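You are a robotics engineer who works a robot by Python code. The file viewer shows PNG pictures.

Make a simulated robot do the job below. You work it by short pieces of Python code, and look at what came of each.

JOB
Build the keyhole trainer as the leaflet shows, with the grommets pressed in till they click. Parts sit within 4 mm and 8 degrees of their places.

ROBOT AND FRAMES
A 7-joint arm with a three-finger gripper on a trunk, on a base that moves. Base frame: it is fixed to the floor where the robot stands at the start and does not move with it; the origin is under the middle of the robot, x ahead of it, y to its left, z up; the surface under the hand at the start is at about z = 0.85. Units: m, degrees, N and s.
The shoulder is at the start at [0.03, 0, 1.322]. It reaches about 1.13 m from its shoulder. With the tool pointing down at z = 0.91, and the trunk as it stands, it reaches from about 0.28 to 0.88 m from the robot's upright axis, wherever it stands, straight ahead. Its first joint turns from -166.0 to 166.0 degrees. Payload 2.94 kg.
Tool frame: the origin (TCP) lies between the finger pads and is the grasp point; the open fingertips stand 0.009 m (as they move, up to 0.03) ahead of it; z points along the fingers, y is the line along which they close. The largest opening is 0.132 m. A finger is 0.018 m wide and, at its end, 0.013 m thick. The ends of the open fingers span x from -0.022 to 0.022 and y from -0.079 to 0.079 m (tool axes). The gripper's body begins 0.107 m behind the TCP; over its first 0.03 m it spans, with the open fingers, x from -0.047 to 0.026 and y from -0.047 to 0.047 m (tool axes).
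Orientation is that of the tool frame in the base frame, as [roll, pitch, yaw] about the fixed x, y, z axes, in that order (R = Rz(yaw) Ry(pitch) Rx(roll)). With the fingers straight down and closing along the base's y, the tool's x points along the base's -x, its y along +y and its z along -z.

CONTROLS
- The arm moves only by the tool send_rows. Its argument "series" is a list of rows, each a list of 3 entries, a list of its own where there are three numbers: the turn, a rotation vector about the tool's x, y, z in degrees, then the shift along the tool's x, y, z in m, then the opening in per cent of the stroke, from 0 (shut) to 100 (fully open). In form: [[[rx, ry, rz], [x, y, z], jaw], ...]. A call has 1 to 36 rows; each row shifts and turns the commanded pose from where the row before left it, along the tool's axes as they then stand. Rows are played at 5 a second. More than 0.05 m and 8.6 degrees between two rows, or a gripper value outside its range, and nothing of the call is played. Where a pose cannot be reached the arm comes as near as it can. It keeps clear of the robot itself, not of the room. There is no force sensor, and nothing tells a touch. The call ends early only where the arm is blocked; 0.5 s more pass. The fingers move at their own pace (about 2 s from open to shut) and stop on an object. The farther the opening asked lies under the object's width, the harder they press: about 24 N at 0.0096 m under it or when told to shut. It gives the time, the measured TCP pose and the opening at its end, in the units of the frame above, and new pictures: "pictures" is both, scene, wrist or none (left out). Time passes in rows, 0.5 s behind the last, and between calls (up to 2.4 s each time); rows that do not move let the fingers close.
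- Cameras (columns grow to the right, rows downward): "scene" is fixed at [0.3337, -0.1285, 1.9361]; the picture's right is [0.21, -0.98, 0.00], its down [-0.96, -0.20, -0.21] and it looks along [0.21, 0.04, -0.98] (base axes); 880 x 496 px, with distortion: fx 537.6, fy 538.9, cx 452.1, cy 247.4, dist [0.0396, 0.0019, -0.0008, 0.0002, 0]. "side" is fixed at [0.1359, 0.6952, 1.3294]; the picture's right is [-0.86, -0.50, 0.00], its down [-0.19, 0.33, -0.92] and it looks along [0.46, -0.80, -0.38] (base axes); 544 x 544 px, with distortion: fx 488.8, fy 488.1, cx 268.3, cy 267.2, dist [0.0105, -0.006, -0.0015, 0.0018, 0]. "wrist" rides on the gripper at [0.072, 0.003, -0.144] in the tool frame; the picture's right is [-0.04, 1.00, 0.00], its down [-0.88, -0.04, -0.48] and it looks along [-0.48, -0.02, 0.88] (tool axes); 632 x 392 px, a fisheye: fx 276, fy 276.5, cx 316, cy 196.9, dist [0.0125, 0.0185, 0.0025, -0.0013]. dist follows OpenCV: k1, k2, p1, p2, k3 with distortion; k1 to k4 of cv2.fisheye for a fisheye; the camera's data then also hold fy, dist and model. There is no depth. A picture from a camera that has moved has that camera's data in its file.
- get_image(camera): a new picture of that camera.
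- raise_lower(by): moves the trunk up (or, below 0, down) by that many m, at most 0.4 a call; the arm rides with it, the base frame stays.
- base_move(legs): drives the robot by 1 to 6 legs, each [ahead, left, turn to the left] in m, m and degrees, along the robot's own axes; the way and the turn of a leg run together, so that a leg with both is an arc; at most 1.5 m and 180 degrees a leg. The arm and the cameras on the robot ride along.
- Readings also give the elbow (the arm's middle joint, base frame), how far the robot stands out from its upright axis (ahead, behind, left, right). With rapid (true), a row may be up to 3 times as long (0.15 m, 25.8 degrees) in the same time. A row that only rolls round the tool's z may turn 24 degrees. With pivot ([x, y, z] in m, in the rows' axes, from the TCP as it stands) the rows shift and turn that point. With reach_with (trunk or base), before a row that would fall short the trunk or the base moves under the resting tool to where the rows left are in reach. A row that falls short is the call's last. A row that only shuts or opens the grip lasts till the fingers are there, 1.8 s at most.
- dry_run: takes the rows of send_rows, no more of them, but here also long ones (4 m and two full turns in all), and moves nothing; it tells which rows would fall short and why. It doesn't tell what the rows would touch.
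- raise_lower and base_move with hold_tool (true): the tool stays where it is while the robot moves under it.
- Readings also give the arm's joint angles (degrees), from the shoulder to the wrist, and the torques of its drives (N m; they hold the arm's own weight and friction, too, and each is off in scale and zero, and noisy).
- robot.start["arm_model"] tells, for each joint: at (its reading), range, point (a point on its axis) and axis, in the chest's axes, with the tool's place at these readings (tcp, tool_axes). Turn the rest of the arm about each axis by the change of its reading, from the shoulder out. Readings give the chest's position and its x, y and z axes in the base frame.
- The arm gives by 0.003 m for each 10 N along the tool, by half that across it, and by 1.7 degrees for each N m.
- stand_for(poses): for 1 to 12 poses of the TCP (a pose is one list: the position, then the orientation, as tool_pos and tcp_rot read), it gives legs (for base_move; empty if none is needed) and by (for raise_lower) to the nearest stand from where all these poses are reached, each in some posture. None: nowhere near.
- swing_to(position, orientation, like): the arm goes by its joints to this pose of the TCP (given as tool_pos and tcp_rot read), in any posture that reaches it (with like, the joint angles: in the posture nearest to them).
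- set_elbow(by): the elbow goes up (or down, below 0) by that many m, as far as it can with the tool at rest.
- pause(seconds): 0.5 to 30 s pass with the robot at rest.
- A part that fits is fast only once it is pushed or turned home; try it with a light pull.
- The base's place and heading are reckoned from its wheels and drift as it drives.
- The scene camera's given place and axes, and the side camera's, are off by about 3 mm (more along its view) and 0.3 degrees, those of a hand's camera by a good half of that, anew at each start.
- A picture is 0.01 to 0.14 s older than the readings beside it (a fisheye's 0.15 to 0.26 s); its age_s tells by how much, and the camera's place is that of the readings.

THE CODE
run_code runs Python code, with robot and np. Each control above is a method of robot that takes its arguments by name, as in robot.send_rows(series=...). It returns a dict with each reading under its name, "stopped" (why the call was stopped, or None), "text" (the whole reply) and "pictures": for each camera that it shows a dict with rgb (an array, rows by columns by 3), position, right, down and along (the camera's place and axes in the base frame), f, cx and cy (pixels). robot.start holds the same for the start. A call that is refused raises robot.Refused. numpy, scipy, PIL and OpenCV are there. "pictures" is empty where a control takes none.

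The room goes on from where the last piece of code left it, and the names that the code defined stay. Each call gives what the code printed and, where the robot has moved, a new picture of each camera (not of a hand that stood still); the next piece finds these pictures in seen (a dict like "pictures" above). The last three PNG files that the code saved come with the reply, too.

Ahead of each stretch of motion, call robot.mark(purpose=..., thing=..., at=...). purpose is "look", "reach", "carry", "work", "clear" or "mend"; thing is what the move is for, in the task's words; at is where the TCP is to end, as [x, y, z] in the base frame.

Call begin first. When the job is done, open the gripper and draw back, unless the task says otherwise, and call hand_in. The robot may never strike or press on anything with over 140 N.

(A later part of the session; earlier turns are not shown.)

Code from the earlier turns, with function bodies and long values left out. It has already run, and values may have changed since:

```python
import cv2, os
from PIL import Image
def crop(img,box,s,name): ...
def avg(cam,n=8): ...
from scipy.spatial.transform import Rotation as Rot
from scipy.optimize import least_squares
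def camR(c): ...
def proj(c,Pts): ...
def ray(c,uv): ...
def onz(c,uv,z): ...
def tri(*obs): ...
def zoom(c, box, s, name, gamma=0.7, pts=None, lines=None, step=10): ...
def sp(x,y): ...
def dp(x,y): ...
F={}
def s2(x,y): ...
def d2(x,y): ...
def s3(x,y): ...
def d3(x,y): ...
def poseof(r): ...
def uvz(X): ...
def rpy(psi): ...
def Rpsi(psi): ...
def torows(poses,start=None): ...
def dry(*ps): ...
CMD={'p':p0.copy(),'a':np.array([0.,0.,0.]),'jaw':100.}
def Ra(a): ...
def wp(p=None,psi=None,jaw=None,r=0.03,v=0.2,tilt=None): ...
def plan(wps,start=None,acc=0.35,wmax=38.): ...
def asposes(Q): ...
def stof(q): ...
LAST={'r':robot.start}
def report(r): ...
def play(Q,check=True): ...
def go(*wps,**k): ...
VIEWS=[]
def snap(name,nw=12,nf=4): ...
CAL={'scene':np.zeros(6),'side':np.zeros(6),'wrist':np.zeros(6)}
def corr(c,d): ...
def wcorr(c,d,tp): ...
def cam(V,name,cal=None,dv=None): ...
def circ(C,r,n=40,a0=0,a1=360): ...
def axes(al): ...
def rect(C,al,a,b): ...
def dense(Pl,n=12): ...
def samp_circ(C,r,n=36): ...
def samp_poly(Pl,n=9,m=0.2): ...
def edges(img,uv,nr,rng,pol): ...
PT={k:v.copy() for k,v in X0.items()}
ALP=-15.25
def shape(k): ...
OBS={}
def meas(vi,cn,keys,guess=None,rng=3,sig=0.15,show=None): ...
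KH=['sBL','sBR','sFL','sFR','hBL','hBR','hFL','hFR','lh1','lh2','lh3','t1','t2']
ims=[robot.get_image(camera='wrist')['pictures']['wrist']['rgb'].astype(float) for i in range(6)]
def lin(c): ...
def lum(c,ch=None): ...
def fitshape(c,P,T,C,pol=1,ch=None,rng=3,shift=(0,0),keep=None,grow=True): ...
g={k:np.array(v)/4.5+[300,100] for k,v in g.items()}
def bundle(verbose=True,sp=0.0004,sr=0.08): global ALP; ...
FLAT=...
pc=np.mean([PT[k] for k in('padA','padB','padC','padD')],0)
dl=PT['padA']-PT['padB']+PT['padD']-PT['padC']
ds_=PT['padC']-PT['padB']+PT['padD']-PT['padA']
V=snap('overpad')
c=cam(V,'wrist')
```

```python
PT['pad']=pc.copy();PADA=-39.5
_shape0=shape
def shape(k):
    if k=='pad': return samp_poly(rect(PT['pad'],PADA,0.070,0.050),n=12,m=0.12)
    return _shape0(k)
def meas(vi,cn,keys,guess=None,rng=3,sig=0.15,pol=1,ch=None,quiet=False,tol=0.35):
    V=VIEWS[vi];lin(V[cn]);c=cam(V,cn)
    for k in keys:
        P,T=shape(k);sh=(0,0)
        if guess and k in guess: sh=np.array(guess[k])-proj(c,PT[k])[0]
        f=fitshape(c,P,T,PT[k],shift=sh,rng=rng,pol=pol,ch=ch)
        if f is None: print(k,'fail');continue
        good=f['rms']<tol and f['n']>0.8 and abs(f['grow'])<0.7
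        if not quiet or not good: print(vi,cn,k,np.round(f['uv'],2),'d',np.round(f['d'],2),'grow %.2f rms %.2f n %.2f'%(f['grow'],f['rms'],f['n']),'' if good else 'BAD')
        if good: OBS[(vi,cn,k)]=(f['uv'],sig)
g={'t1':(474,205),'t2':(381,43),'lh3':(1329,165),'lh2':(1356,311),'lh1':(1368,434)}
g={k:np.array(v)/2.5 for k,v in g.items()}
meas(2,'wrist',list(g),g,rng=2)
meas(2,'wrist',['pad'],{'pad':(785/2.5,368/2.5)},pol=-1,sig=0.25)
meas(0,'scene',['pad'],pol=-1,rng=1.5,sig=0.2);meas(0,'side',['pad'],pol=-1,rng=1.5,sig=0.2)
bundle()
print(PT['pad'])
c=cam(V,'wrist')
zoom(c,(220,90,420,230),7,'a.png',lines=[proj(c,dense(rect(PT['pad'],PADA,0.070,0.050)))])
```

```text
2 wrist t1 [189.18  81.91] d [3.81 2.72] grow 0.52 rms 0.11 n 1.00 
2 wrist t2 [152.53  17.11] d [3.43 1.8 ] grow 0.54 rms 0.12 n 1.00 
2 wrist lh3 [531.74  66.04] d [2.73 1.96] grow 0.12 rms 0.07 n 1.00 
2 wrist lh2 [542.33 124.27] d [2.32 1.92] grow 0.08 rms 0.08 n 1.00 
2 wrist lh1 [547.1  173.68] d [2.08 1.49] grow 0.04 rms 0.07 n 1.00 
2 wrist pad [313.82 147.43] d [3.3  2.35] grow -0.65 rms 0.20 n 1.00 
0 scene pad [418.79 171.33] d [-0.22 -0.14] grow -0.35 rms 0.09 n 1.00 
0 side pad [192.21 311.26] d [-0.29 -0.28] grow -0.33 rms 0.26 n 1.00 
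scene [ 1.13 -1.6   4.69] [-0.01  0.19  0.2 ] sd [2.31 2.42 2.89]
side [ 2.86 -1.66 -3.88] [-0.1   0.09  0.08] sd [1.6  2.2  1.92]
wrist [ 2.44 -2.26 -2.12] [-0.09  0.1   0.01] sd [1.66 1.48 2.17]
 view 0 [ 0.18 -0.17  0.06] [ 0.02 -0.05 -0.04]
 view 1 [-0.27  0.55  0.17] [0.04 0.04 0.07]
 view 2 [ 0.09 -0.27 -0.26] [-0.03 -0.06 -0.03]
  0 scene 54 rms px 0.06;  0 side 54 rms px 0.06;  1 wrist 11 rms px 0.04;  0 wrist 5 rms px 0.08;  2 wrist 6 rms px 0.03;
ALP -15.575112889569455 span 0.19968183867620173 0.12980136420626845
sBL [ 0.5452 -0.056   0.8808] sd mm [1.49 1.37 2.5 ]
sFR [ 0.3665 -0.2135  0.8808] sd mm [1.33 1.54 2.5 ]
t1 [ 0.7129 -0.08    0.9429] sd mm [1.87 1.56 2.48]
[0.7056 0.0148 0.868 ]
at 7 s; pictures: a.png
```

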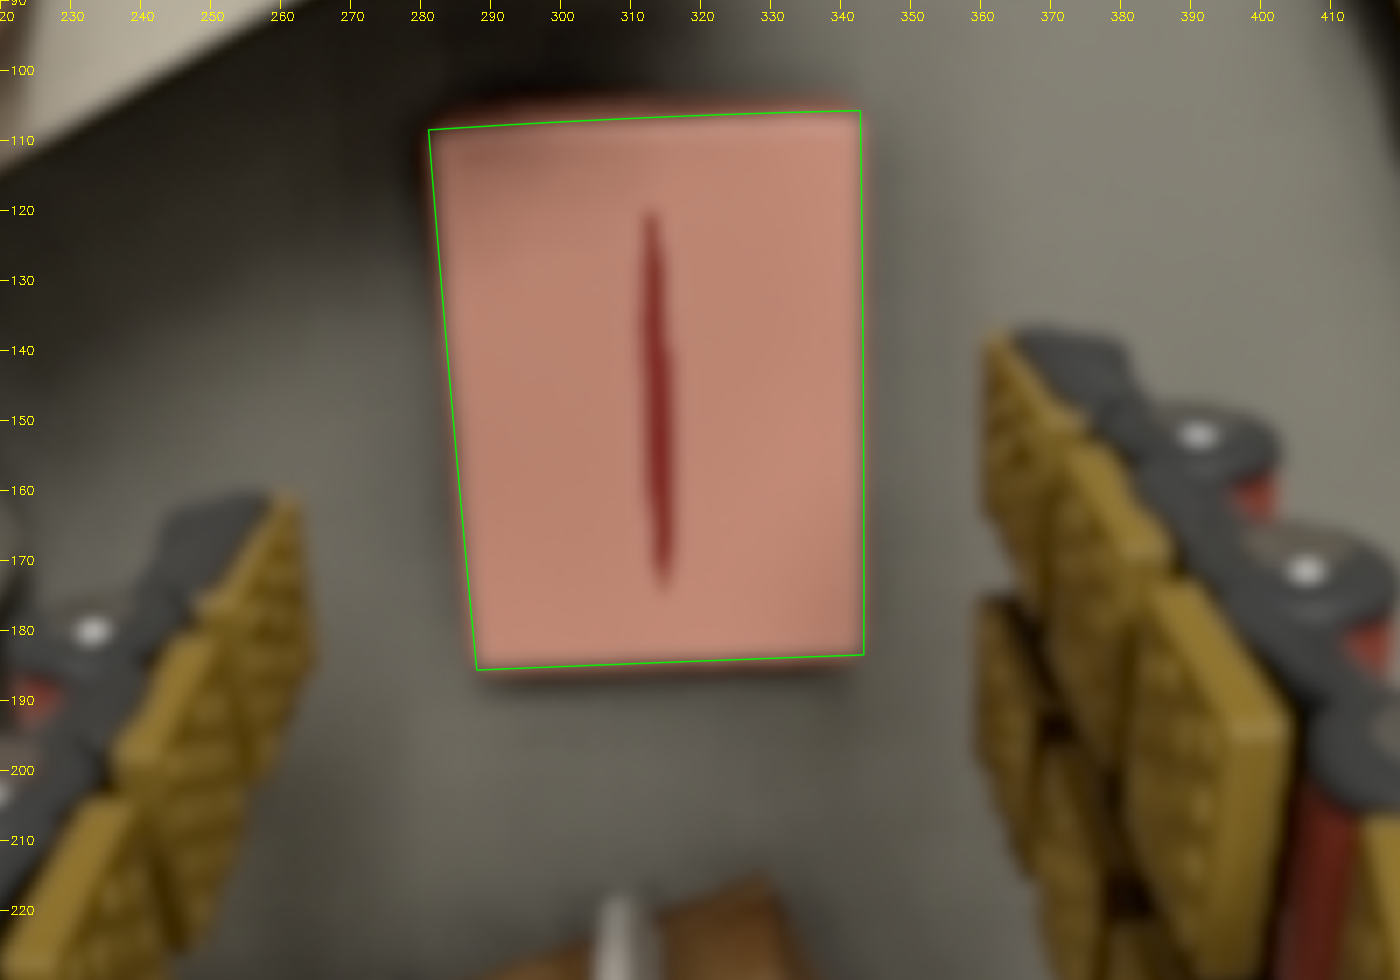

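```python
def toolcam(V,cal=None):
    # wrist camera in the tool frame
    return corr(TC,(cal or CAL)['wrist'])
acc=[]
for Vv in VIEWS:
    p,R=poseof(Vv['r']);c=Vv['wrist']
    acc.append(np.r_[R.inv().apply(c['position']-p),(R.inv().apply(camR(c))).ravel()])
acc=np.array(acc);print(acc)
m=acc.mean(0)
TC={k:VIEWS[0]['wrist'][k] for k in('f','fy','cx','cy','dist','model')};TC.update(position=m[:3],right=m[3:6],down=m[6:9],along=m[9:12])
def tips(w,z): return np.array([[0.009,-w/2,z],[-0.009,-w/2,z],[0.022,w/2,z],[0.004,w/2,z],[-0.004,w/2,z],[-0.022,w/2,z]])
tc=toolcam(V)
a=zoom(VIEWS[0]['wrist'],(175,160,225,230),12,None,pts=proj(tc,tips(0.1319,0.009)))
b=zoom(VIEWS[0]['wrist'],(400,140,450,220),10.5,None,pts=proj(tc,tips(0.1319,0.009)))
Image.fromarray(np.hstack([a,b])).save('a.png')
a=zoom(VIEWS[1]['wrist'],(185,155,235,225),12,None,pts=proj(tc,tips(0.1157,0.016)))
b=zoom(VIEWS[1]['wrist'],(390,135,440,215),10.5,None,pts=proj(tc,tips(0.1157,0.016)))
Image.fromarray(np.hstack([a,b])).save('b.png')
a=zoom(VIEWS[2]['wrist'],(230,145,280,215),12,None,pts=proj(tc,tips(0.0635,0.028)))
b=zoom(VIEWS[2]['wrist'],(345,130,395,210),10.5,None,pts=proj(tc,tips(0.0635,0.028)))
Image.fromarray(np.hstack([a,b])).save('c.png')
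```

```text
[[ 0.0724  0.0035 -0.1438 -0.043   0.9991 -0.0021 -0.8784 -0.0388 -0.4764 -0.476  -0.0187  0.8792]
 [ 0.0735  0.0025 -0.1437 -0.0446  0.999   0.0008 -0.8782 -0.0388 -0.4768 -0.4763 -0.022   0.879 ]
 [ 0.0732  0.0059 -0.1438 -0.0425  0.9991 -0.0003 -0.8777 -0.0375 -0.4777 -0.4773 -0.0201  0.8785]]
at 7 s; pictures: a.png, b.png, c.png
```

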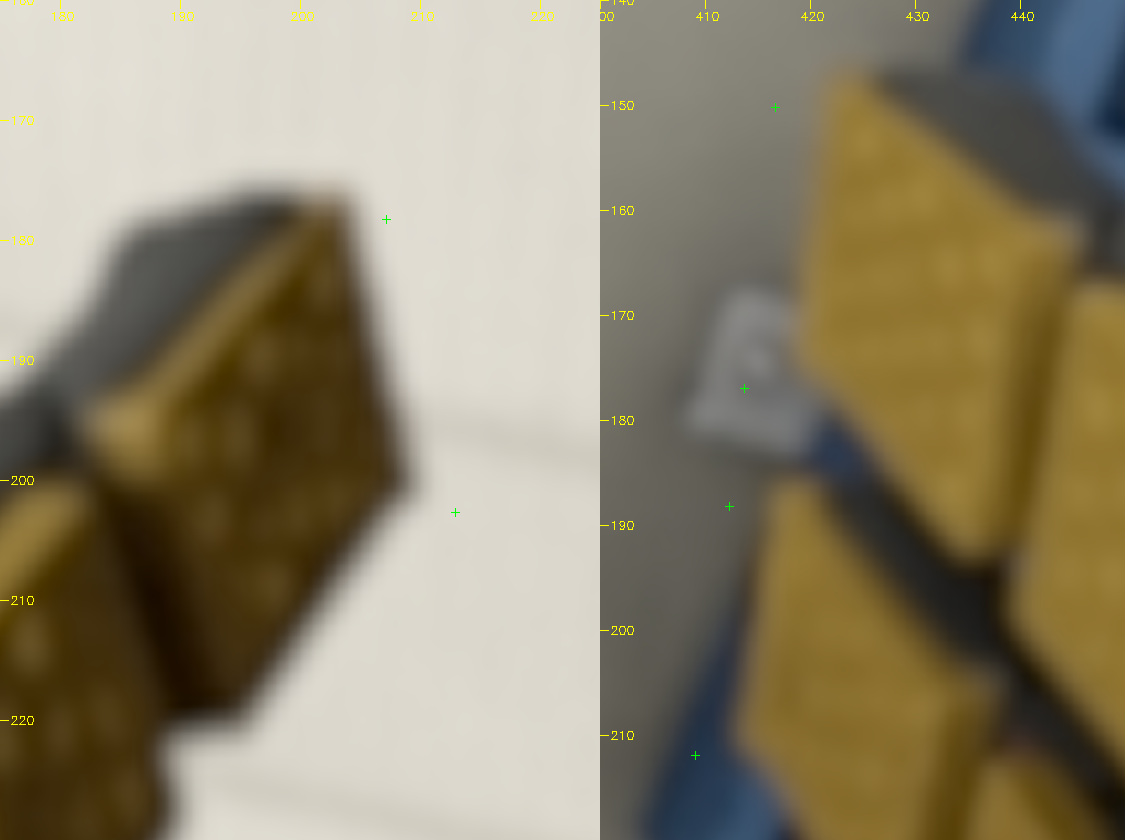

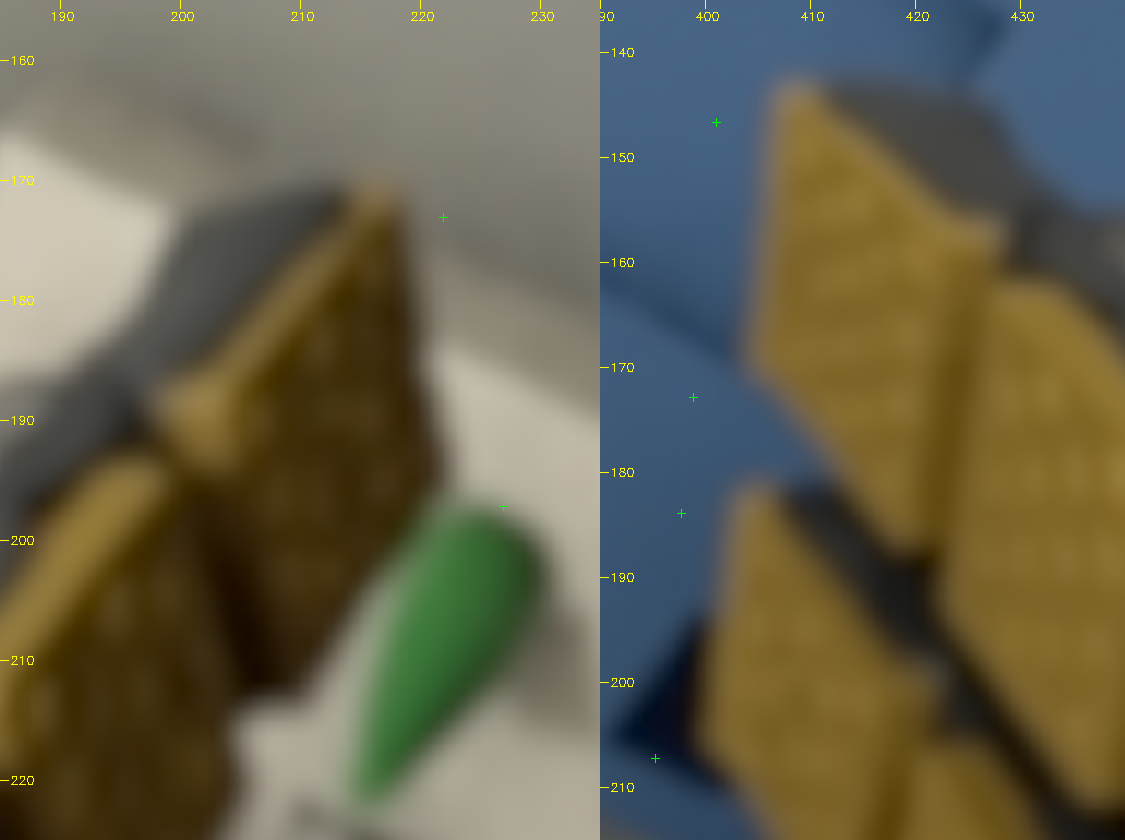

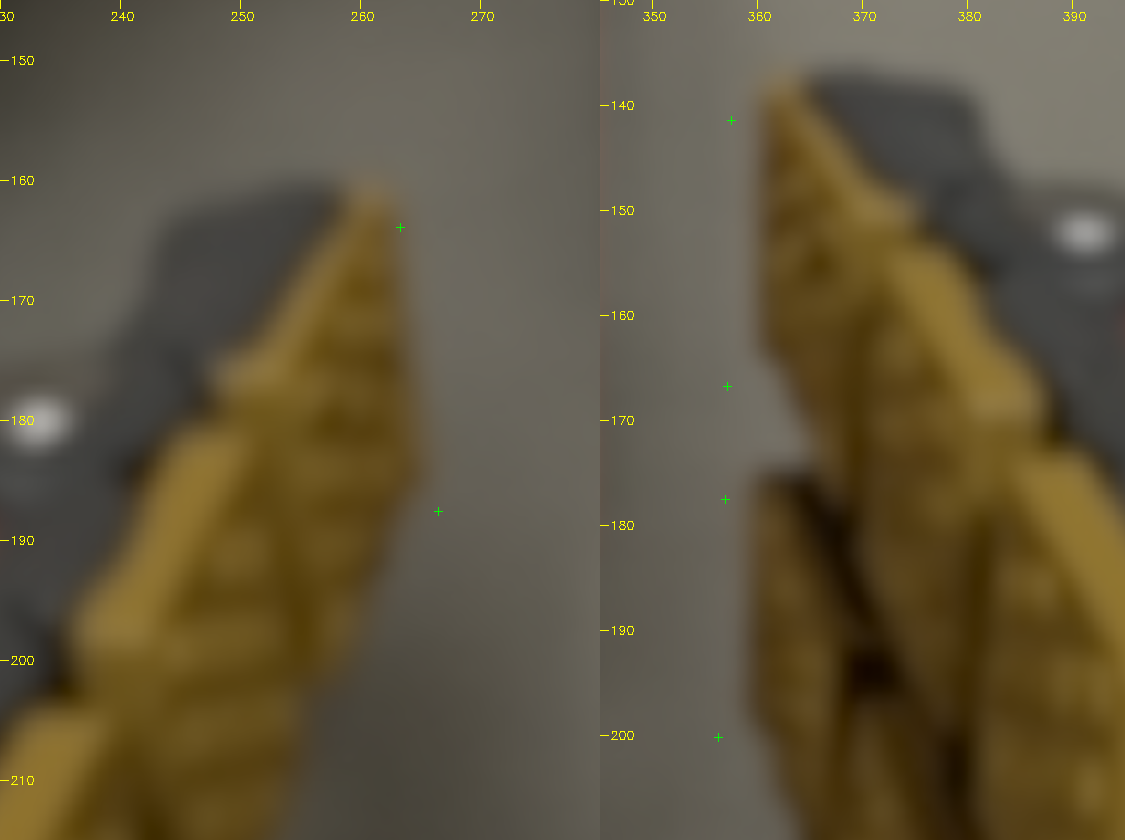

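```python
print('snap ',VIEWS[2]['wrist']['position'],VIEWS[2]['wrist']['along'])
for i in range(3):
    r=robot.get_image(camera='wrist');c=r['pictures']['wrist'];print(r.keys(),c['position'],c['along'],c['age_s'])
print('seen',seen['wrist']['position'] if 'wrist' in seen else None)
p,R=poseof(LAST['r']);print(p+R.apply([0.072,0.003,-0.144]))
r=robot.pause(seconds=0.5);report(r)
p,R=poseof(r);print(p+R.apply([0.072,0.003,-0.144]))
c=robot.get_image(camera='wrist')['pictures']['wrist'];print(c['position'],R.inv().apply(c['position']-p))
print(np.std(c['rgb'].astype(float)*VIEWS[2]['wrist']['f32'].mean()/c['rgb'].mean()-VIEWS[2]['wrist']['f32']))
```

```text
snap  [ 0.6592 -0.0386  1.091 ] [ 0.317   0.3553 -0.8794]
dict_keys(['stopped', 'text', 'taken', 'pictures']) [ 0.6592 -0.0386  1.091 ] [ 0.317   0.3553 -0.8794] 0.194
dict_keys(['stopped', 'text', 'taken', 'pictures']) [ 0.6592 -0.0386  1.091 ] [ 0.317   0.3553 -0.8794] 0.194
dict_keys(['stopped', 'text', 'taken', 'pictures']) [ 0.6592 -0.0386  1.091 ] [ 0.317   0.3553 -0.8794] 0.194
seen [ 0.6592 -0.0386  1.091 ]
[ 0.6621 -0.0395  1.0912]
t 7.6 pos [0.7099 0.0143 0.9469] err mm [0.4 1.1 1.9] roterr [-0.01  0.14  0.2 ] w 0.0635 stop None
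   q [-1.2, 44.0, 27.1, 69.9, 0.0, 38.7, -49.3] tau [-1.3, -35.19, -18.59, -10.45, 0.27, 0.44, 0.28] chest [0.0075, 0.0015, 1.3207]
[ 0.6621 -0.0393  1.091 ]
[ 0.6593 -0.0385  1.0909] [ 0.0732  0.0057 -0.1439]
2.6335769041856216
at 8 s; pictures: scene, wrist, side
```

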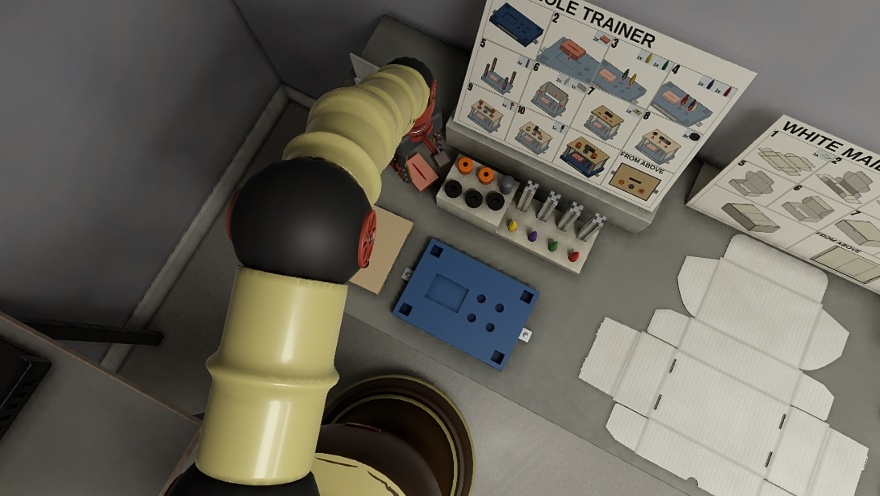

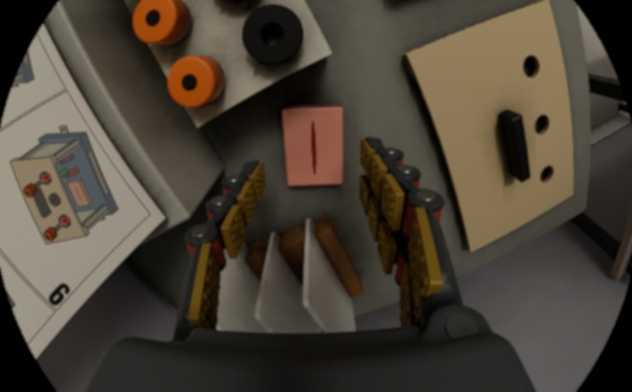

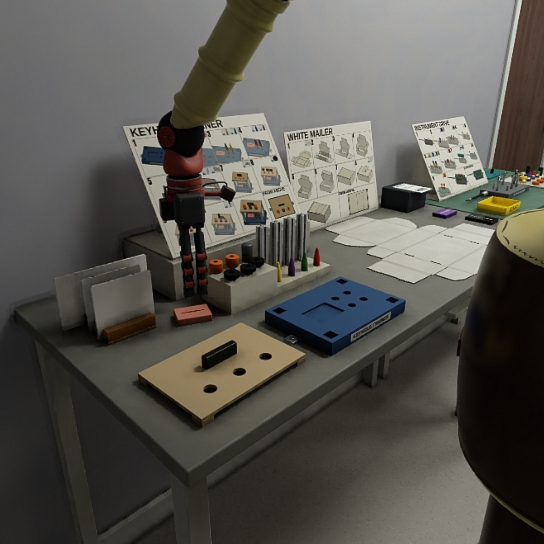

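```python
TC.update(position=np.array([0.072,0.003,-0.144]))
TIP={0.1319:[(204.2,175.8),(209.75,200.7),(422.7,146.3),(418.8,175.0),(416.4,185.7),(412.9,210.7)],
0.1157:[(218.3,170.5),(222.5,195.4),(406.8,142.6),(404.0,170.0),(402.7,181.4),(399.2,206.0)],
0.0635:[(262.3,160.2),(265.4,184.8),(360.5,137.2),(360.0,163.5),(359.5,175.1),(359.1,197.8)]}
def tips2(w,z,h=0.009,o=0.013): return np.array([[h,-w/2,z],[-h,-w/2,z],[o+h,w/2,z],[o-h,w/2,z],[-o+h,w/2,z],[-o-h,w/2,z]])
def f(x):
    c=corr(TC,x[:6]);out=[x[:3]/0.003,x[3:6]/np.radians(0.18),[(x[6]-0.009)/0.0006,(x[9]-0.009)/0.001,(x[10]-0.013)/0.0004,x[11]/0.001]]
    for i,(w,uv) in enumerate(TIP.items()): out.append(((proj(c,tips2(w+x[11],x[6+i],x[9],x[10]))-uv)/0.4).ravel())
    return np.concatenate(out)
s=least_squares(f,np.r_[np.zeros(6),0.009,0.016,0.028,0.009,0.013,0],x_scale=0.001)
sd=np.sqrt(np.diag(np.linalg.inv(s.jac.T@s.jac)))
print(s.x*1000,'\n',sd*1000,'\n',np.round(s.fun,1));print(corr(TC,s.x[:6])['position'])
MNT=s.x[:6].copy()
def camfrom(p,R,c,tc):
    q=dict(c);q['position']=p+R.apply(tc['position']);q['right'],q['down'],q['along']=R.apply(camR(tc));return q
def pnp_tool(vi,tc):
    V=VIEWS[vi];p,R=poseof(V['r'])
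    ob=[(PT[k],uv) for (v,c,k),(uv,s) in OBS.items() if v==vi and c=='wrist']
    X=np.array([o[0] for o in ob]);U=np.array([o[1] for o in ob])
    s=least_squares(lambda x:np.r_[(proj(camfrom(p+x[:3],Rot.from_rotvec(x[3:])*R,V['wrist'],tc),X)-U).ravel()/0.1,x[3:]/0.003],np.zeros(6),x_scale=0.001)
    return s.x
for vi in range(3):
    x=pnp_tool(vi,corr(TC,MNT));p,R=poseof(VIEWS[vi]['r'])
    print(vi,'vision - reading',x[:3]*1000,np.degrees(x[3:]),' given cam - reading',(VIEWS[vi]['wrist']['position']-p-R.apply(TC['position']))*1000,'reading-cmd',(p-VIEWS[vi]['cmd']['p'])*1000)
```

```text
[ 2.5695 -1.9139  3.9904 -1.8039  2.8329 -1.2704  8.8232 15.0684 28.3718  9.0041 13.0078  0.8045] 
 [0.5627 0.5795 0.8302 3.0008 2.9357 1.0996 0.5889 0.6561 0.7272 0.0763 0.096  0.4564] 
 [ 0.9 -0.6  1.3 -0.6  0.9 -0.4 -0.3  0.   0.   0.8 -1.6 -1.4 -0.5 -0.2 -1.6  0.1  0.1 -2.   2.2  0.5  1.9 -0.6  0.6 -0.1  3.2  0.4 -1.7  1.1 -0.9  1.1 -0.6
  1.3  1.1  0.5 -0.9  0.3 -0.6  0.2  0.  -0.2 -0.1 -0.2  0.4 -1.4 -0.7  0.7]
[ 0.0717  0.0056 -0.1396]
0 vision - reading [-4.0256 -0.2364  6.5774] [-0.0012 -0.059  -0.0968]  given cam - reading [-0.3514  0.5    -0.2254] reading-cmd [0. 0. 0.]
1 vision - reading [-4.6584 -1.6039  5.1418] [-0.0642  0.0697 -0.1009]  given cam - reading [-1.3602 -0.8948 -0.3   ] reading-cmd [0.5 1.4 0.7]
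2 vision - reading [-4.7683 -1.851   4.8045] [-0.031  -0.1215 -0.0844]  given cam - reading [-2.9414  0.9146 -0.2305] reading-cmd [0.4432 0.9181 2.1   ]
at 8 s; pictures: none, as the robot has not moved
```

```python
USE={'mode':'tool'}
def cam(V,name,cal=None,dv=None):
    cal=cal or CAL
    if name!='wrist': return corr(V[name],cal[name])
    d=V.get('dv',np.zeros(6)) if dv is None else dv
    p,R=poseof(V['r'])
    if USE['mode']=='cam': return wcorr(corr(V[name],cal[name]),d,p)
    return camfrom(p+d[:3],Rot.from_rotvec(d[3:])*R,V['wrist'],corr(TC,cal['wrist']))
def tool(V):
    d=V.get('dv',np.zeros(6));p,R=poseof(V['r']);return p+d[:3],Rot.from_rotvec(d[3:])*R
FX=s.x[6:].copy()
def bundle(verbose=True,sp=0.0005,sr=0.08):
    global ALP,FX
    keys=sorted({k for (_,_,k) in OBS});vis=sorted({v for (v,c,_) in OBS if c=='wrist'})
    groups={}
    for (v,c,k),(uv,s) in OBS.items(): groups.setdefault((v,c),[]).append((keys.index(k),uv[0],uv[1],s))
    groups={g:np.array(a) for g,a in groups.items()}
    nv=len(vis);d=np.radians;n0=18+6*nv
    x0=np.r_[CAL['scene'],CAL['side'],CAL['wrist'],np.concatenate([VIEWS[v].get('dv',np.zeros(6)) for v in vis]),np.concatenate([PT[k] for k in keys]),FX]
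    pri=np.r_[[0.003,0.003,0.006],[d(0.3)]*3,[0.003,0.003,0.006],[d(0.3)]*3,[0.002,0.002,0.004],[d(0.18)]*3,np.tile([sp]*3+[d(sr)]*3,nv)]
    flat=[[keys.index(k) for k in g if k in keys] for g in FLAT]
    iS=[keys.index(k) for k in('sBL','sBR','sFL','sFR')]
    def f(x):
        cal={'scene':x[:6],'side':x[6:12],'wrist':x[12:18]};X=x[n0:-6].reshape(-1,3);out=[x[:n0]/pri];fx=x[-6:]
        for (v,c),a in groups.items():
            dv=x[18+6*vis.index(v):24+6*vis.index(v)] if c=='wrist' else None
            e=(proj(cam(VIEWS[v],c,cal,dv),X[a[:,0].astype(int)])-a[:,1:3])/a[:,3:4]
            out.append(e.ravel())
        for g in flat:
            if len(g)>1: out.append((X[g,2]-X[g,2].mean())/0.0001)
        S=X[iS];n=np.linalg.norm
        out.append(np.array([n(S[0]-S[1])-0.2,n(S[2]-S[3])-0.2,n(S[0]-S[2])-0.13,n(S[1]-S[3])-0.13])/0.0002)
        c=corr(TC,x[12:18]);out.append([(fx[0]-0.009)/0.0006,(fx[3]-0.009)/0.001,(fx[4]-0.013)/0.0004,fx[5]/0.001])
        for i,(w,uv) in enumerate(TIP.items()): out.append(((proj(c,tips2(w+fx[5],fx[i],fx[3],fx[4]))-uv)/0.6).ravel())
        return np.concatenate(out)
    sol=least_squares(f,x0,x_scale=0.001,loss='soft_l1',f_scale=2.0)
    x=sol.x;FX=x[-6:].copy()
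    CAL.update(scene=x[:6],side=x[6:12],wrist=x[12:18])
    for i,v in enumerate(vis): VIEWS[v]['dv']=x[18+6*i:24+6*i]
    X=x[n0:-6].reshape(-1,3)
    for k,p in zip(keys,X): PT[k]=p.copy()
    sd=np.sqrt(np.diag(np.linalg.pinv(sol.jac.T@sol.jac)))
    du=(PT['sBR']+PT['sFR']-PT['sBL']-PT['sFL']);dv_=(PT['sBR']-PT['sFR']+PT['sBL']-PT['sFL'])
    ALP=0.7*(np.degrees(np.arctan2(du[1],du[0]))+90)+0.3*np.degrees(np.arctan2(dv_[1],dv_[0]))
    if verbose:
        print('cost',sol.cost,'FX',FX*1000)
        for i,n in enumerate(['scene','side','wrist']): print(n,np.round(CAL[n][:3]*1000,2),np.round(np.degrees(CAL[n][3:]),2),'sd',np.round(sd[6*i:6*i+3]*1000,2))
        for v in vis: print(' view',v,VIEWS[v]['name'],np.round(VIEWS[v]['dv'][:3]*1000,2),np.round(np.degrees(VIEWS[v]['dv'][3:]),2))
        for (v,c),a in groups.items():
            e=proj(cam(VIEWS[v],c),X[a[:,0].astype(int)])-a[:,1:3];m=a[:,3]<0.3
            if m.any(): print(' ',v,c,len(a),'rms px %.2f'%np.sqrt((e[m]**2).mean()),end=';')
        print('\nALP',ALP,'span',np.linalg.norm(du)/2,np.linalg.norm(dv_)/2)
        for k in('sBL','sFR','t1'):
            if k in keys: j=n0+3*keys.index(k);print(k,PT[k],'sd mm',np.round(sd[j:j+3]*1000,2))
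USE['mode']='cam';bundle()
USE['mode']='tool';bundle()
print(PT['pad'])
# table height
for nm,uv,k in (('plateFL',dp(612,720),'cFL'),('plateBL',dp(80,459),'cBL'),('box',d2(525,875),'boxFL'),('pad',d2(110,965),'padD'),('lid',d3(863,1000),'lFL')):
    c=cam(VIEWS[0],'side');zs=np.linspace(0.83,0.88,501);u=proj(c,np.c_[np.tile(PT[k][:2],(501,1)),zs]);print(nm,zs[np.abs(u[:,1]-uv[1]).argmin()])
```

```text
cost 39.4141994492869 FX [ 8.7688 15.0888 28.5229  9.0393 13.0545  1.1366]
scene [ 1.   -2.51  8.44] [0.02 0.14 0.05] sd [2.2  2.43 1.45]
side [ 2.38  1.81 -3.86] [-0.16 -0.05 -0.  ] sd [1.47 1.66 1.3 ]
wrist [ 2.37 -1.72  3.33] [-0.05  0.21 -0.09] sd [0.32 0.43 1.05]
 view 0 start [ 0.15 -0.13  0.11] [ 0.03 -0.03 -0.02]
 view 1 overbase [-0.66  0.78  0.29] [0.03 0.05 0.08]
 view 2 overpad [ 0.44 -0.54 -0.33] [-0.04 -0.07 -0.02]
  0 scene 54 rms px 0.05;  0 side 54 rms px 0.06;  1 wrist 11 rms px 0.05;  0 wrist 5 rms px 0.07;  2 wrist 6 rms px 0.04;
ALP -15.421706139592747 span 0.19998689377506743 0.12998683425635413
sBL [ 0.5473 -0.0544  0.8759] sd mm [0.59 0.51 1.12]
sFR [ 0.3688 -0.2126  0.8759] sd mm [0.61 0.49 1.13]
t1 [ 0.7154 -0.078   0.9379] sd mm [0.62 0.55 1.18]
cost 37.84718226442067 FX [ 8.7583 15.0424 28.3578  9.0196 13.028   0.9101]
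scene [ 0.95 -3.23  8.88] [0.1  0.17 0.13] sd [2.2  2.53 1.42]
side [-0.21  1.77 -3.16] [-0.15 -0.01  0.07] sd [1.42 1.65 1.27]
wrist [ 2.58 -1.96  3.67] [-0.13  0.15 -0.05] sd [0.32 0.43 1.04]
 view 0 start [0.34 0.32 0.43] [ 0.11 -0.05 -0.01]
 view 1 overbase [-0.35 -0.34  0.03] [-0.04  0.03  0.01]
 view 2 overpad [-0.07 -0.01 -0.39] [-0.03 -0.05  0.  ]
  0 scene 54 rms px 0.06;  0 side 54 rms px 0.06;  1 wrist 11 rms px 0.04;  0 wrist 5 rms px 0.07;  2 wrist 6 rms px 0.04;
ALP -15.495948671469785 span 0.2000140504826793 0.130025641772881
sBL [ 0.5496 -0.0544  0.8754] sd mm [0.56 0.46 1.11]
sFR [ 0.3708 -0.2124  0.8754] sd mm [0.59 0.45 1.11]
t1 [ 0.7175 -0.0783  0.938 ] sd mm [0.59 0.49 1.17]
[0.7103 0.0167 0.8627]
plateFL 0.8496
plateBL 0.8474999999999999
box 0.8489
pad 0.8498
lid 0.8493999999999999
at 8 s; pictures: none, as the robot has not moved
```

```python
def offs(V):
    p,R=tool(V);return p-V['cmd']['p'],(R*V['cmd']['R'].inv()).as_rotvec(degrees=True)
def J(w): return 100*w/0.132
def here(jaw): return np.r_[CMD['p'],CMD['a'],jaw][None]
def thenjaw(Q,jaw,n=1):
    q=Q[-1].copy();q[6]=jaw;return np.vstack([Q]+[q]*n)
o,orot=offs(VIEWS[2]);print(o,orot)
tg=np.r_[PT['pad'][:2],0.8845]
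robot.mark(purpose='reach',thing='pink suture pad',at=tg.tolist())
Q=plan([wp(tg-o,psi=50.4-orot[2],v=0.08)])
r=play(thenjaw(Q,J(0.042),2))
V=snap('gripPad');c=cam(V,'wrist')
zoom(c,(200,90,430,290),5,'a.png',lines=[proj(c,dense(rect(PT['pad'],PADA,0.070,0.050)))])
zoom(cam(V,'side'),(150,250,240,340),9,'b.png')
```

```text
[0.0004 0.0009 0.0017] [-0.0389  0.0894  0.1999]
t 9.9 pos [0.7101 0.0165 0.8836] err mm [0.1 0.7 0.8] roterr [ 0.03  0.5  -0.1 ] w 0.0419 stop None
   q [-1.4, 50.4, 27.8, 66.1, 0.2, 35.6, -48.8] tau [-1.09, -35.62, -18.58, -10.11, 0.12, 0.46, 0.34] chest [0.0077, 0.0015, 1.3206]
at 10 s; pictures: scene, wrist, side, a.png, b.png
```

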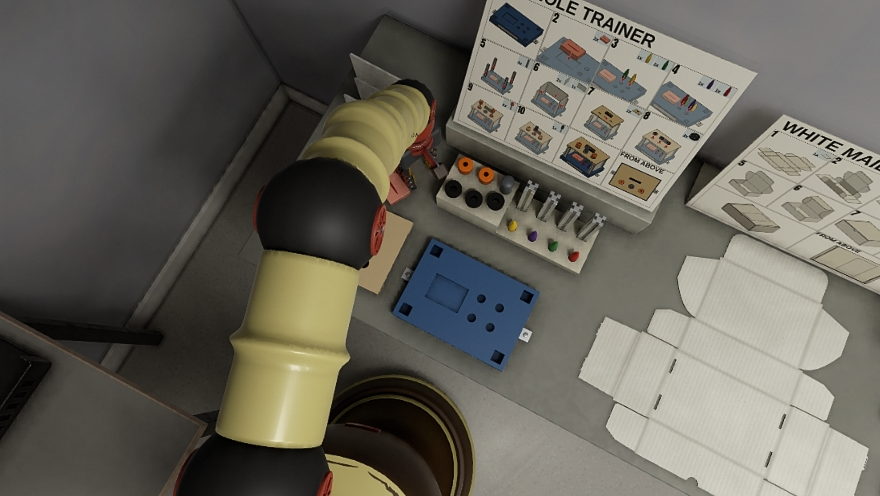

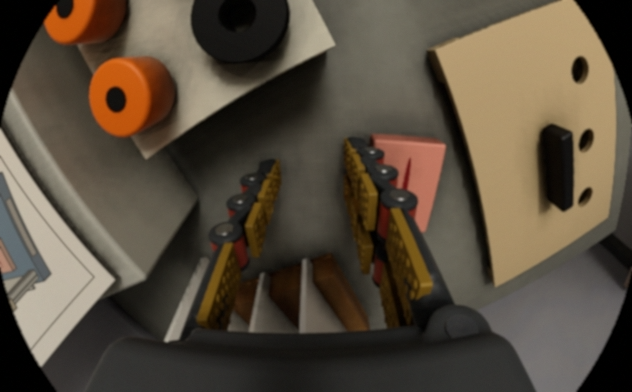

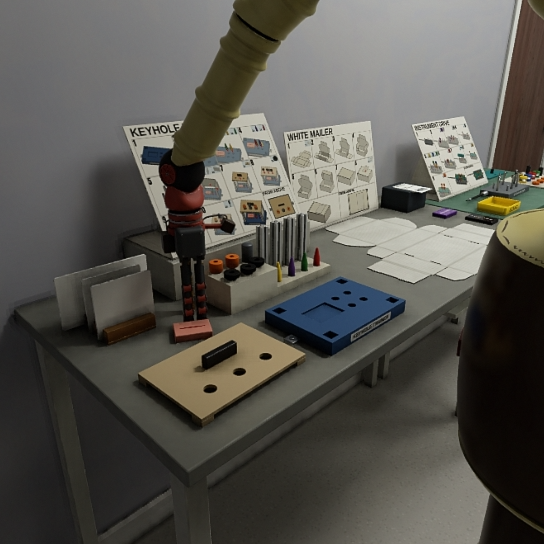

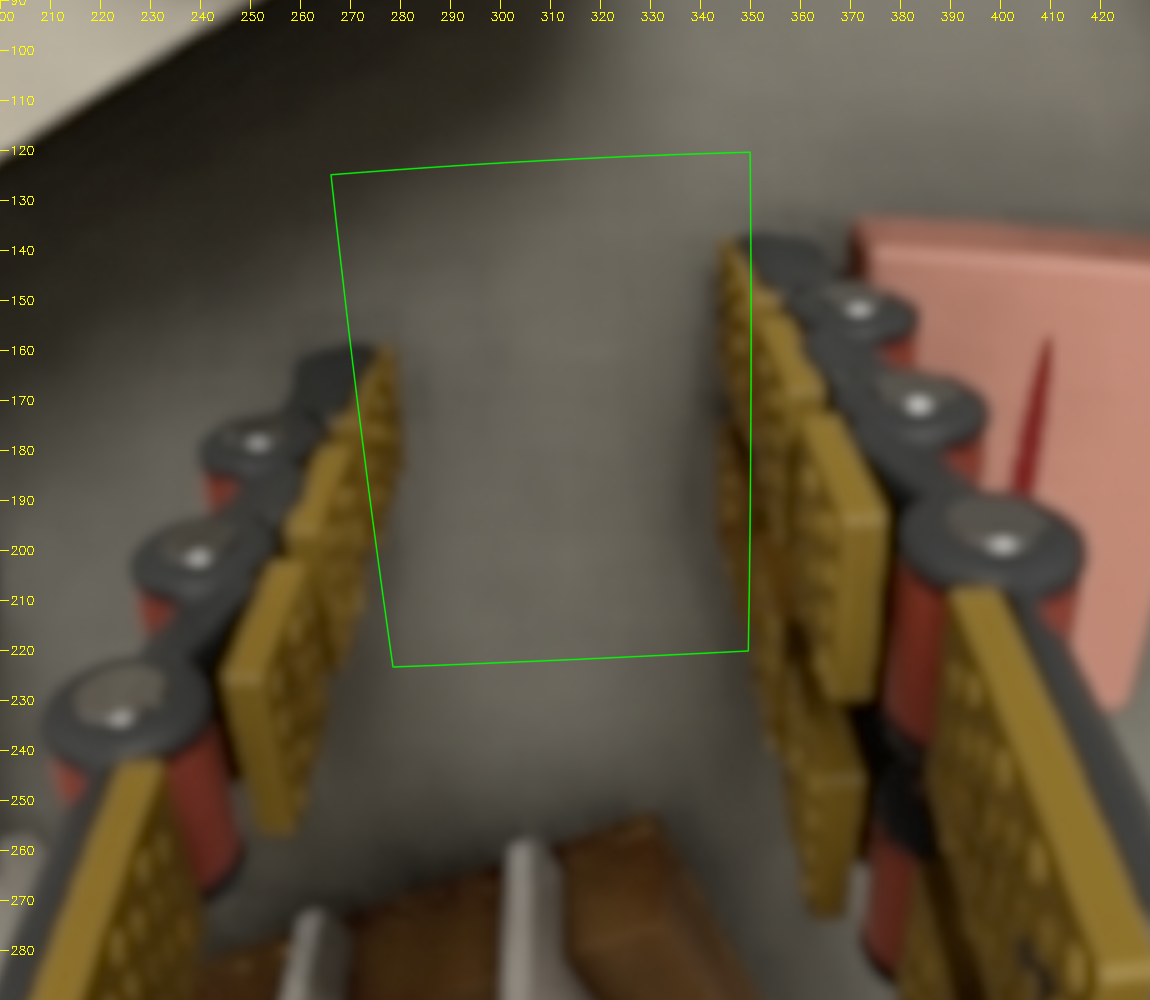

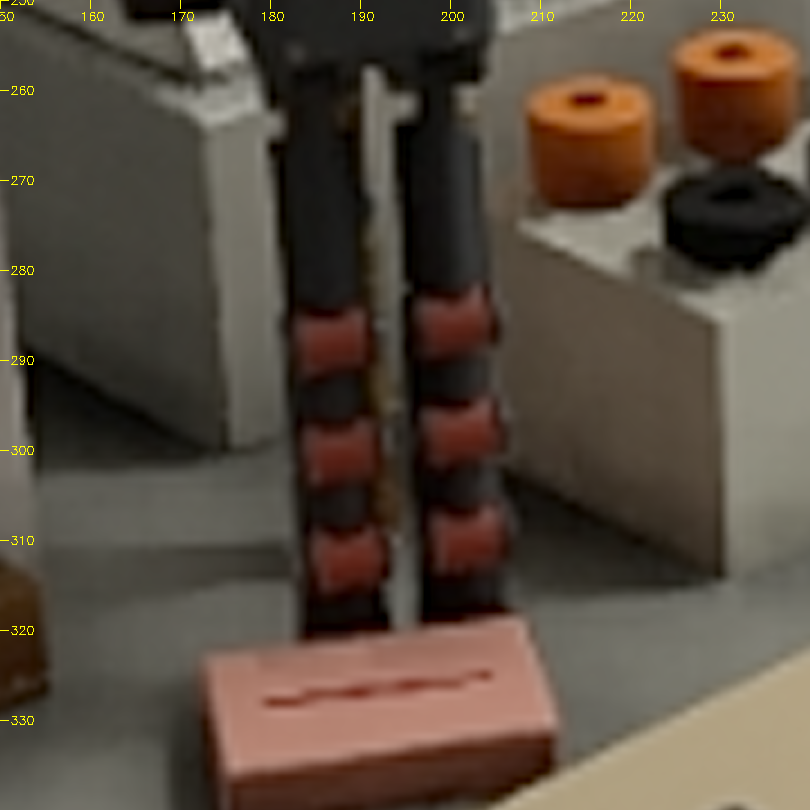

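```python
V=VIEWS[3]
print(LAST['r']['text'])
c=cam(V,'side');p,R=tool(V)
T=p+R.apply(tips2(0.042,0.0298));To=p+R.apply(tips2(0.068,0.0298))
zoom(c,(160,280,240,350),12,'a.png',pts=proj(c,np.vstack([T,To])),lines=[proj(c,dense(rect(PT['pad'],PADA,0.070,0.050)))])
c=cam(V,'scene')
zoom(c,(360,130,460,220),10,'b.png',pts=proj(c,np.vstack([T,To])),lines=[proj(c,dense(rect(PT['pad'],PADA,0.070,0.050)))])
c=cam(V,'wrist')
zoom(c,(240,100,470,260),6,'c.png',pts=proj(c,np.vstack([T,To])))
```

```text
t: 9.9
tool_pos: [0.7101, 0.0165, 0.8836]
tcp_rot: [179.6, -0.3, -129.9]
gripper_width: 0.0419
joint angles: [-1.4, 50.4, 27.8, 66.1, 0.2, 35.6, -48.8]
joint torques: [-1.09, -35.62, -18.58, -10.11, 0.12, 0.46, 0.34]
elbow: [0.4335, 0.013, 1.4718]
joints allow a turn about the tool's z of: [220.0, -120.0]
trunk travel left (down, up): [-0.386, 0.154]
robot x, y, heading: [-0.0003, 0.0032, -0.3]
stands out: [0.764, 0.27, 0.273, 0.27]
chest position: [0.0077, 0.0015, 1.3206]
chest axes: [[1.0, 0.0, -0.0064], [0.0, 1.0, -0.001], [0.0064, 0.001, 1.0]]
at 10 s; pictures: a.png, b.png, c.png
```

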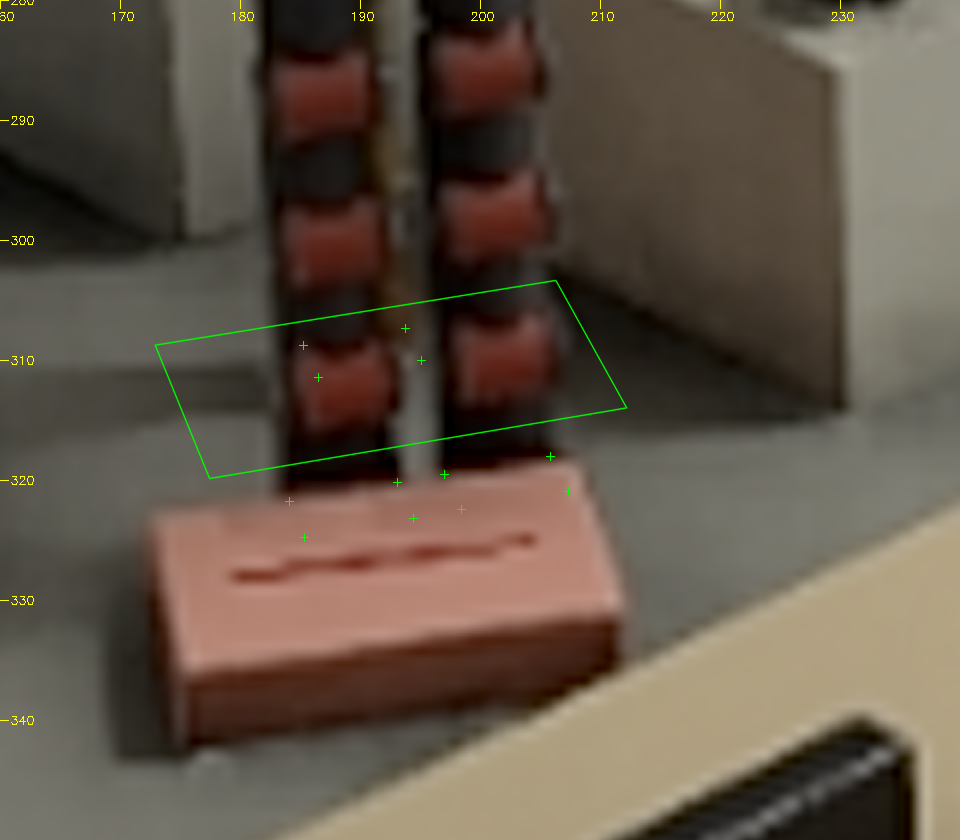

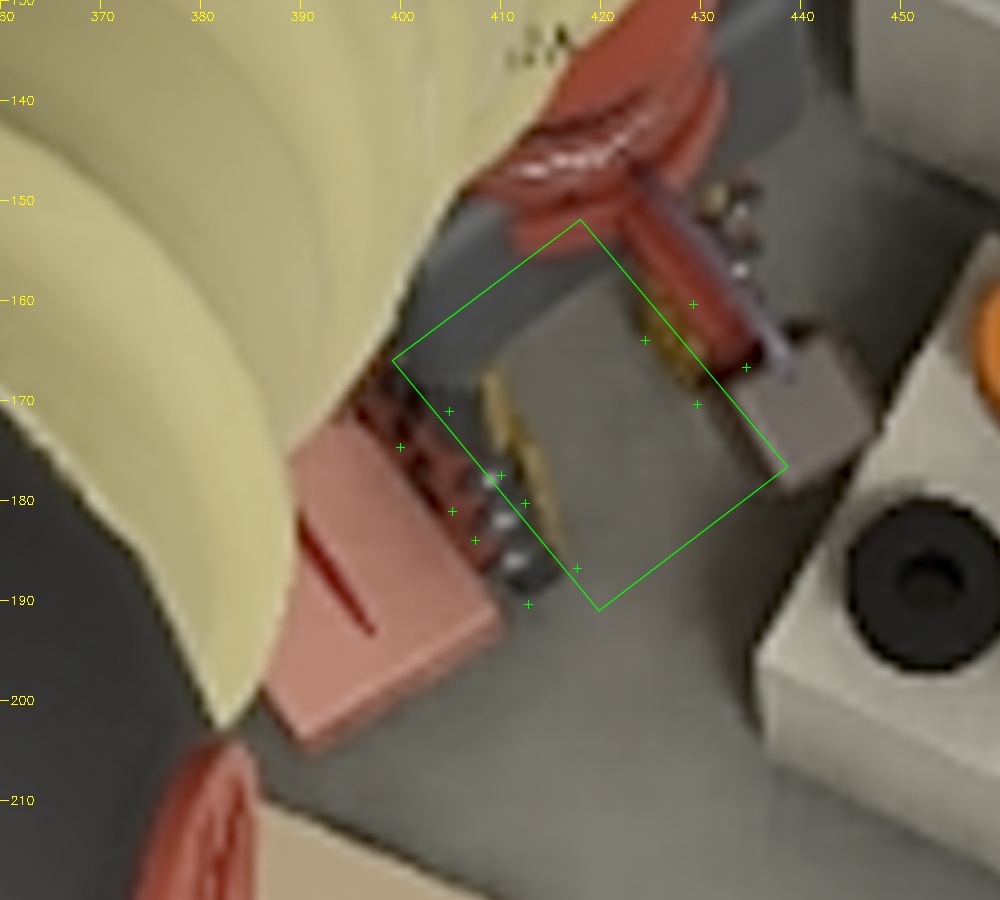

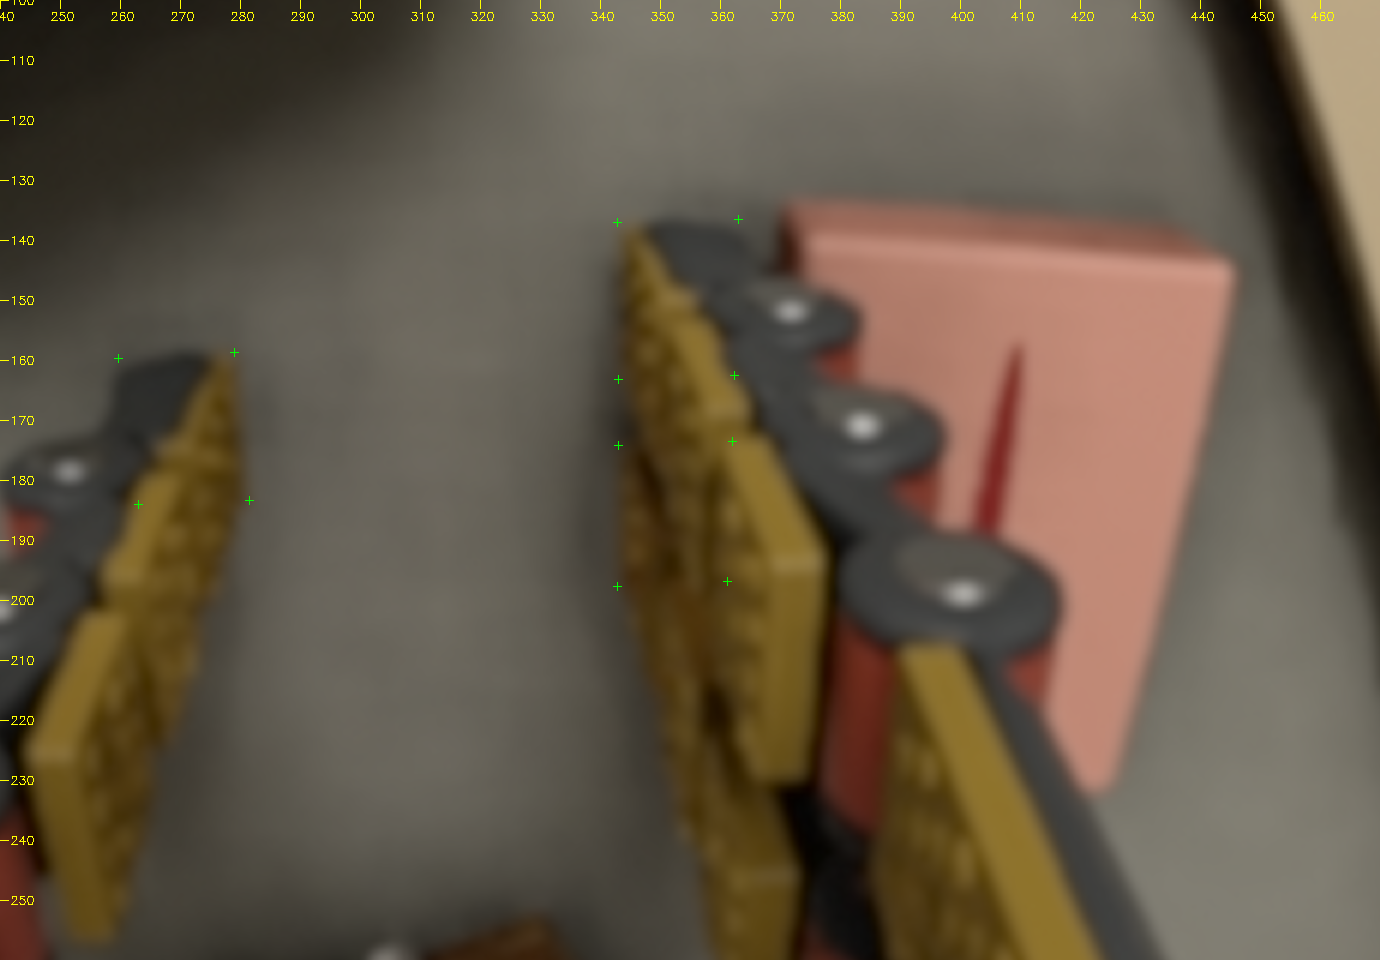

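```python
V=VIEWS[3]
g={'t1':(116,98),'lh3':(581,70),'lh2':(587,140),'lh1':(586,196)}
meas(3,'wrist',list(g),g,rng=2)
bundle()
ob=[('side',0,(160+147/12,280+515/12)),('side',1,(160+578/12,280+462/12)),('side',2,(160+625/12,280+610/12)),('side',3,(160+180/12,280+672/12)),
('wrist',2,(240+1237/6,100+262/6)),('wrist',1,(240+803/6,100+235/6)),('wrist',3,(240+1112/6,100+795/6)),('scene',1,(410,191.5)),('scene',2,(390.8,204.5))]
def padc(x):
    u,v=axes(x[3]);C=x[:3]
    return np.array([C-u*0.035+v*0.025,C+u*0.035+v*0.025,C+u*0.035-v*0.025,C-u*0.035-v*0.025])
s=least_squares(lambda x:np.concatenate([proj(cam(V,cn),padc(x)[i])[0]-uv for cn,i,uv in ob]),[0.655,0.05,0.863,-35],x_scale=[.001,.001,.001,1])
print(s.x,np.round(s.fun,1));PAD2=s.x.copy()
print(padc(s.x))
for k in('lBR','lBL','lFR','lFL','w1R','boxFL'): print(k,PT[k])
# top-down sketch
def sketch(polys,name,cx=0.62,cy=0.03,sc=4000,size=1000):
    im=np.full((size,size,3),255,np.uint8)
    for P,col in polys:
        q=np.c_[size/2-(P[:,1]-cy)*sc,size/2-(P[:,0]-cx)*sc].astype(np.int32);cv2.polylines(im,[q],True,col,1,cv2.LINE_AA)
    Image.fromarray(im).save(name)
def fingers(p,psi,w,t=0.015):
    R=Rpsi(psi);out=[]
    for x0,x1,y0,y1 in((-0.009,0.009,-w/2-t,-w/2),(0.004,0.022,w/2,w/2+t),(-0.022,-0.004,w/2,w/2+t)):
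        out.append(np.array(p)+R.apply([[x0,y0,0],[x1,y0,0],[x1,y1,0],[x0,y1,0]]))
    return out
pl=[(padc(s.x),(255,0,0)),(np.array([PT[k] for k in('lBR','lBL','lFL','lFR')]),(150,100,0)),(np.array([PT['w1L'],PT['w1R']]),(0,0,0)),(np.array([PT[k] for k in('boxFL','boxBL','boxFR')]),(0,0,0))]
pl+=[(f_,(0,0,255)) for f_ in fingers(s.x[:3],s.x[3]+90,0.060)]+[(f_,(0,160,0)) for f_ in fingers(s.x[:3],s.x[3],0.084)]+[(f_,(120,120,120)) for f_ in fingers(tool(V)[0],50.3,0.042)]
sketch(pl,'a.png',cx=0.66,cy=0.04)
```

```text
3 wrist t1 [115.29  99.24] d [0.15 0.52] grow 0.57 rms 0.15 n 1.00 
3 wrist lh3 [579.78  69.68] d [-1.04 -0.31] grow 0.23 rms 0.13 n 1.00 
3 wrist lh2 [585.94 140.29] d [-0.93 -0.21] grow 0.18 rms 0.09 n 1.00 
3 wrist lh1 [584.85 196.64] d [-0.77 -0.31] grow 0.14 rms 0.09 n 1.00 
cost 38.86964886436965 FX [ 8.7526 15.0319 28.3369  9.0158 13.0227  0.8786]
scene [ 0.72 -3.12  9.03] [0.11 0.18 0.13] sd [2.18 2.51 1.39]
side [-0.44  1.96 -3.15] [-0.16 -0.    0.07] sd [1.36 1.64 1.22]
wrist [ 2.64 -1.96  3.72] [-0.13  0.13 -0.04] sd [0.31 0.41 1.03]
 view 0 start [0.34 0.29 0.4 ] [ 0.1  -0.05 -0.01]
 view 1 overbase [-0.26 -0.37 -0.13] [-0.05  0.03  0.01]
 view 2 overpad [ 0.09 -0.05 -0.58] [-0.04 -0.06  0.01]
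 view 3 gripPad [-0.24  0.08  0.34] [ 0.02  0.02 -0.02]
  0 scene 54 rms px 0.06;  0 side 54 rms px 0.07;  1 wrist 11 rms px 0.04;  0 wrist 5 rms px 0.07;  2 wrist 6 rms px 0.04;  3 wrist 4 rms px 0.03;
ALP -15.506376811590055 span 0.20002419580684488 0.13003768997847043
sBL [ 0.5497 -0.0545  0.8751] sd mm [0.5  0.42 1.09]
sFR [ 0.3709 -0.2125  0.8751] sd mm [0.55 0.43 1.09]
t1 [ 0.7178 -0.0783  0.9377] sd mm [0.53 0.43 1.14]
[  0.6711   0.0672   0.8624 -43.8357] [ 0.   0.3 -0.  -0.1  0.4 -0.1 -0.   0.   0.1  0.4 -0.1 -0.2  0.1 -0.2  0.4 -0.4 -0.6 -0.3]
[[0.7134 0.0751 0.8624]
 [0.6649 0.0246 0.8624]
 [0.6288 0.0592 0.8624]
 [0.6773 0.1097 0.8624]]
lBR [0.6004 0.004  0.863 ]
lBL [0.6533 0.2318 0.863 ]
lFR [0.4427 0.0422 0.863 ]
lFL [0.4956 0.268  0.863 ]
w1R [0.7665 0.0677 0.963 ]
boxFL [ 0.6497 -0.0331  0.9148]
at 10 s; pictures: a.png
```

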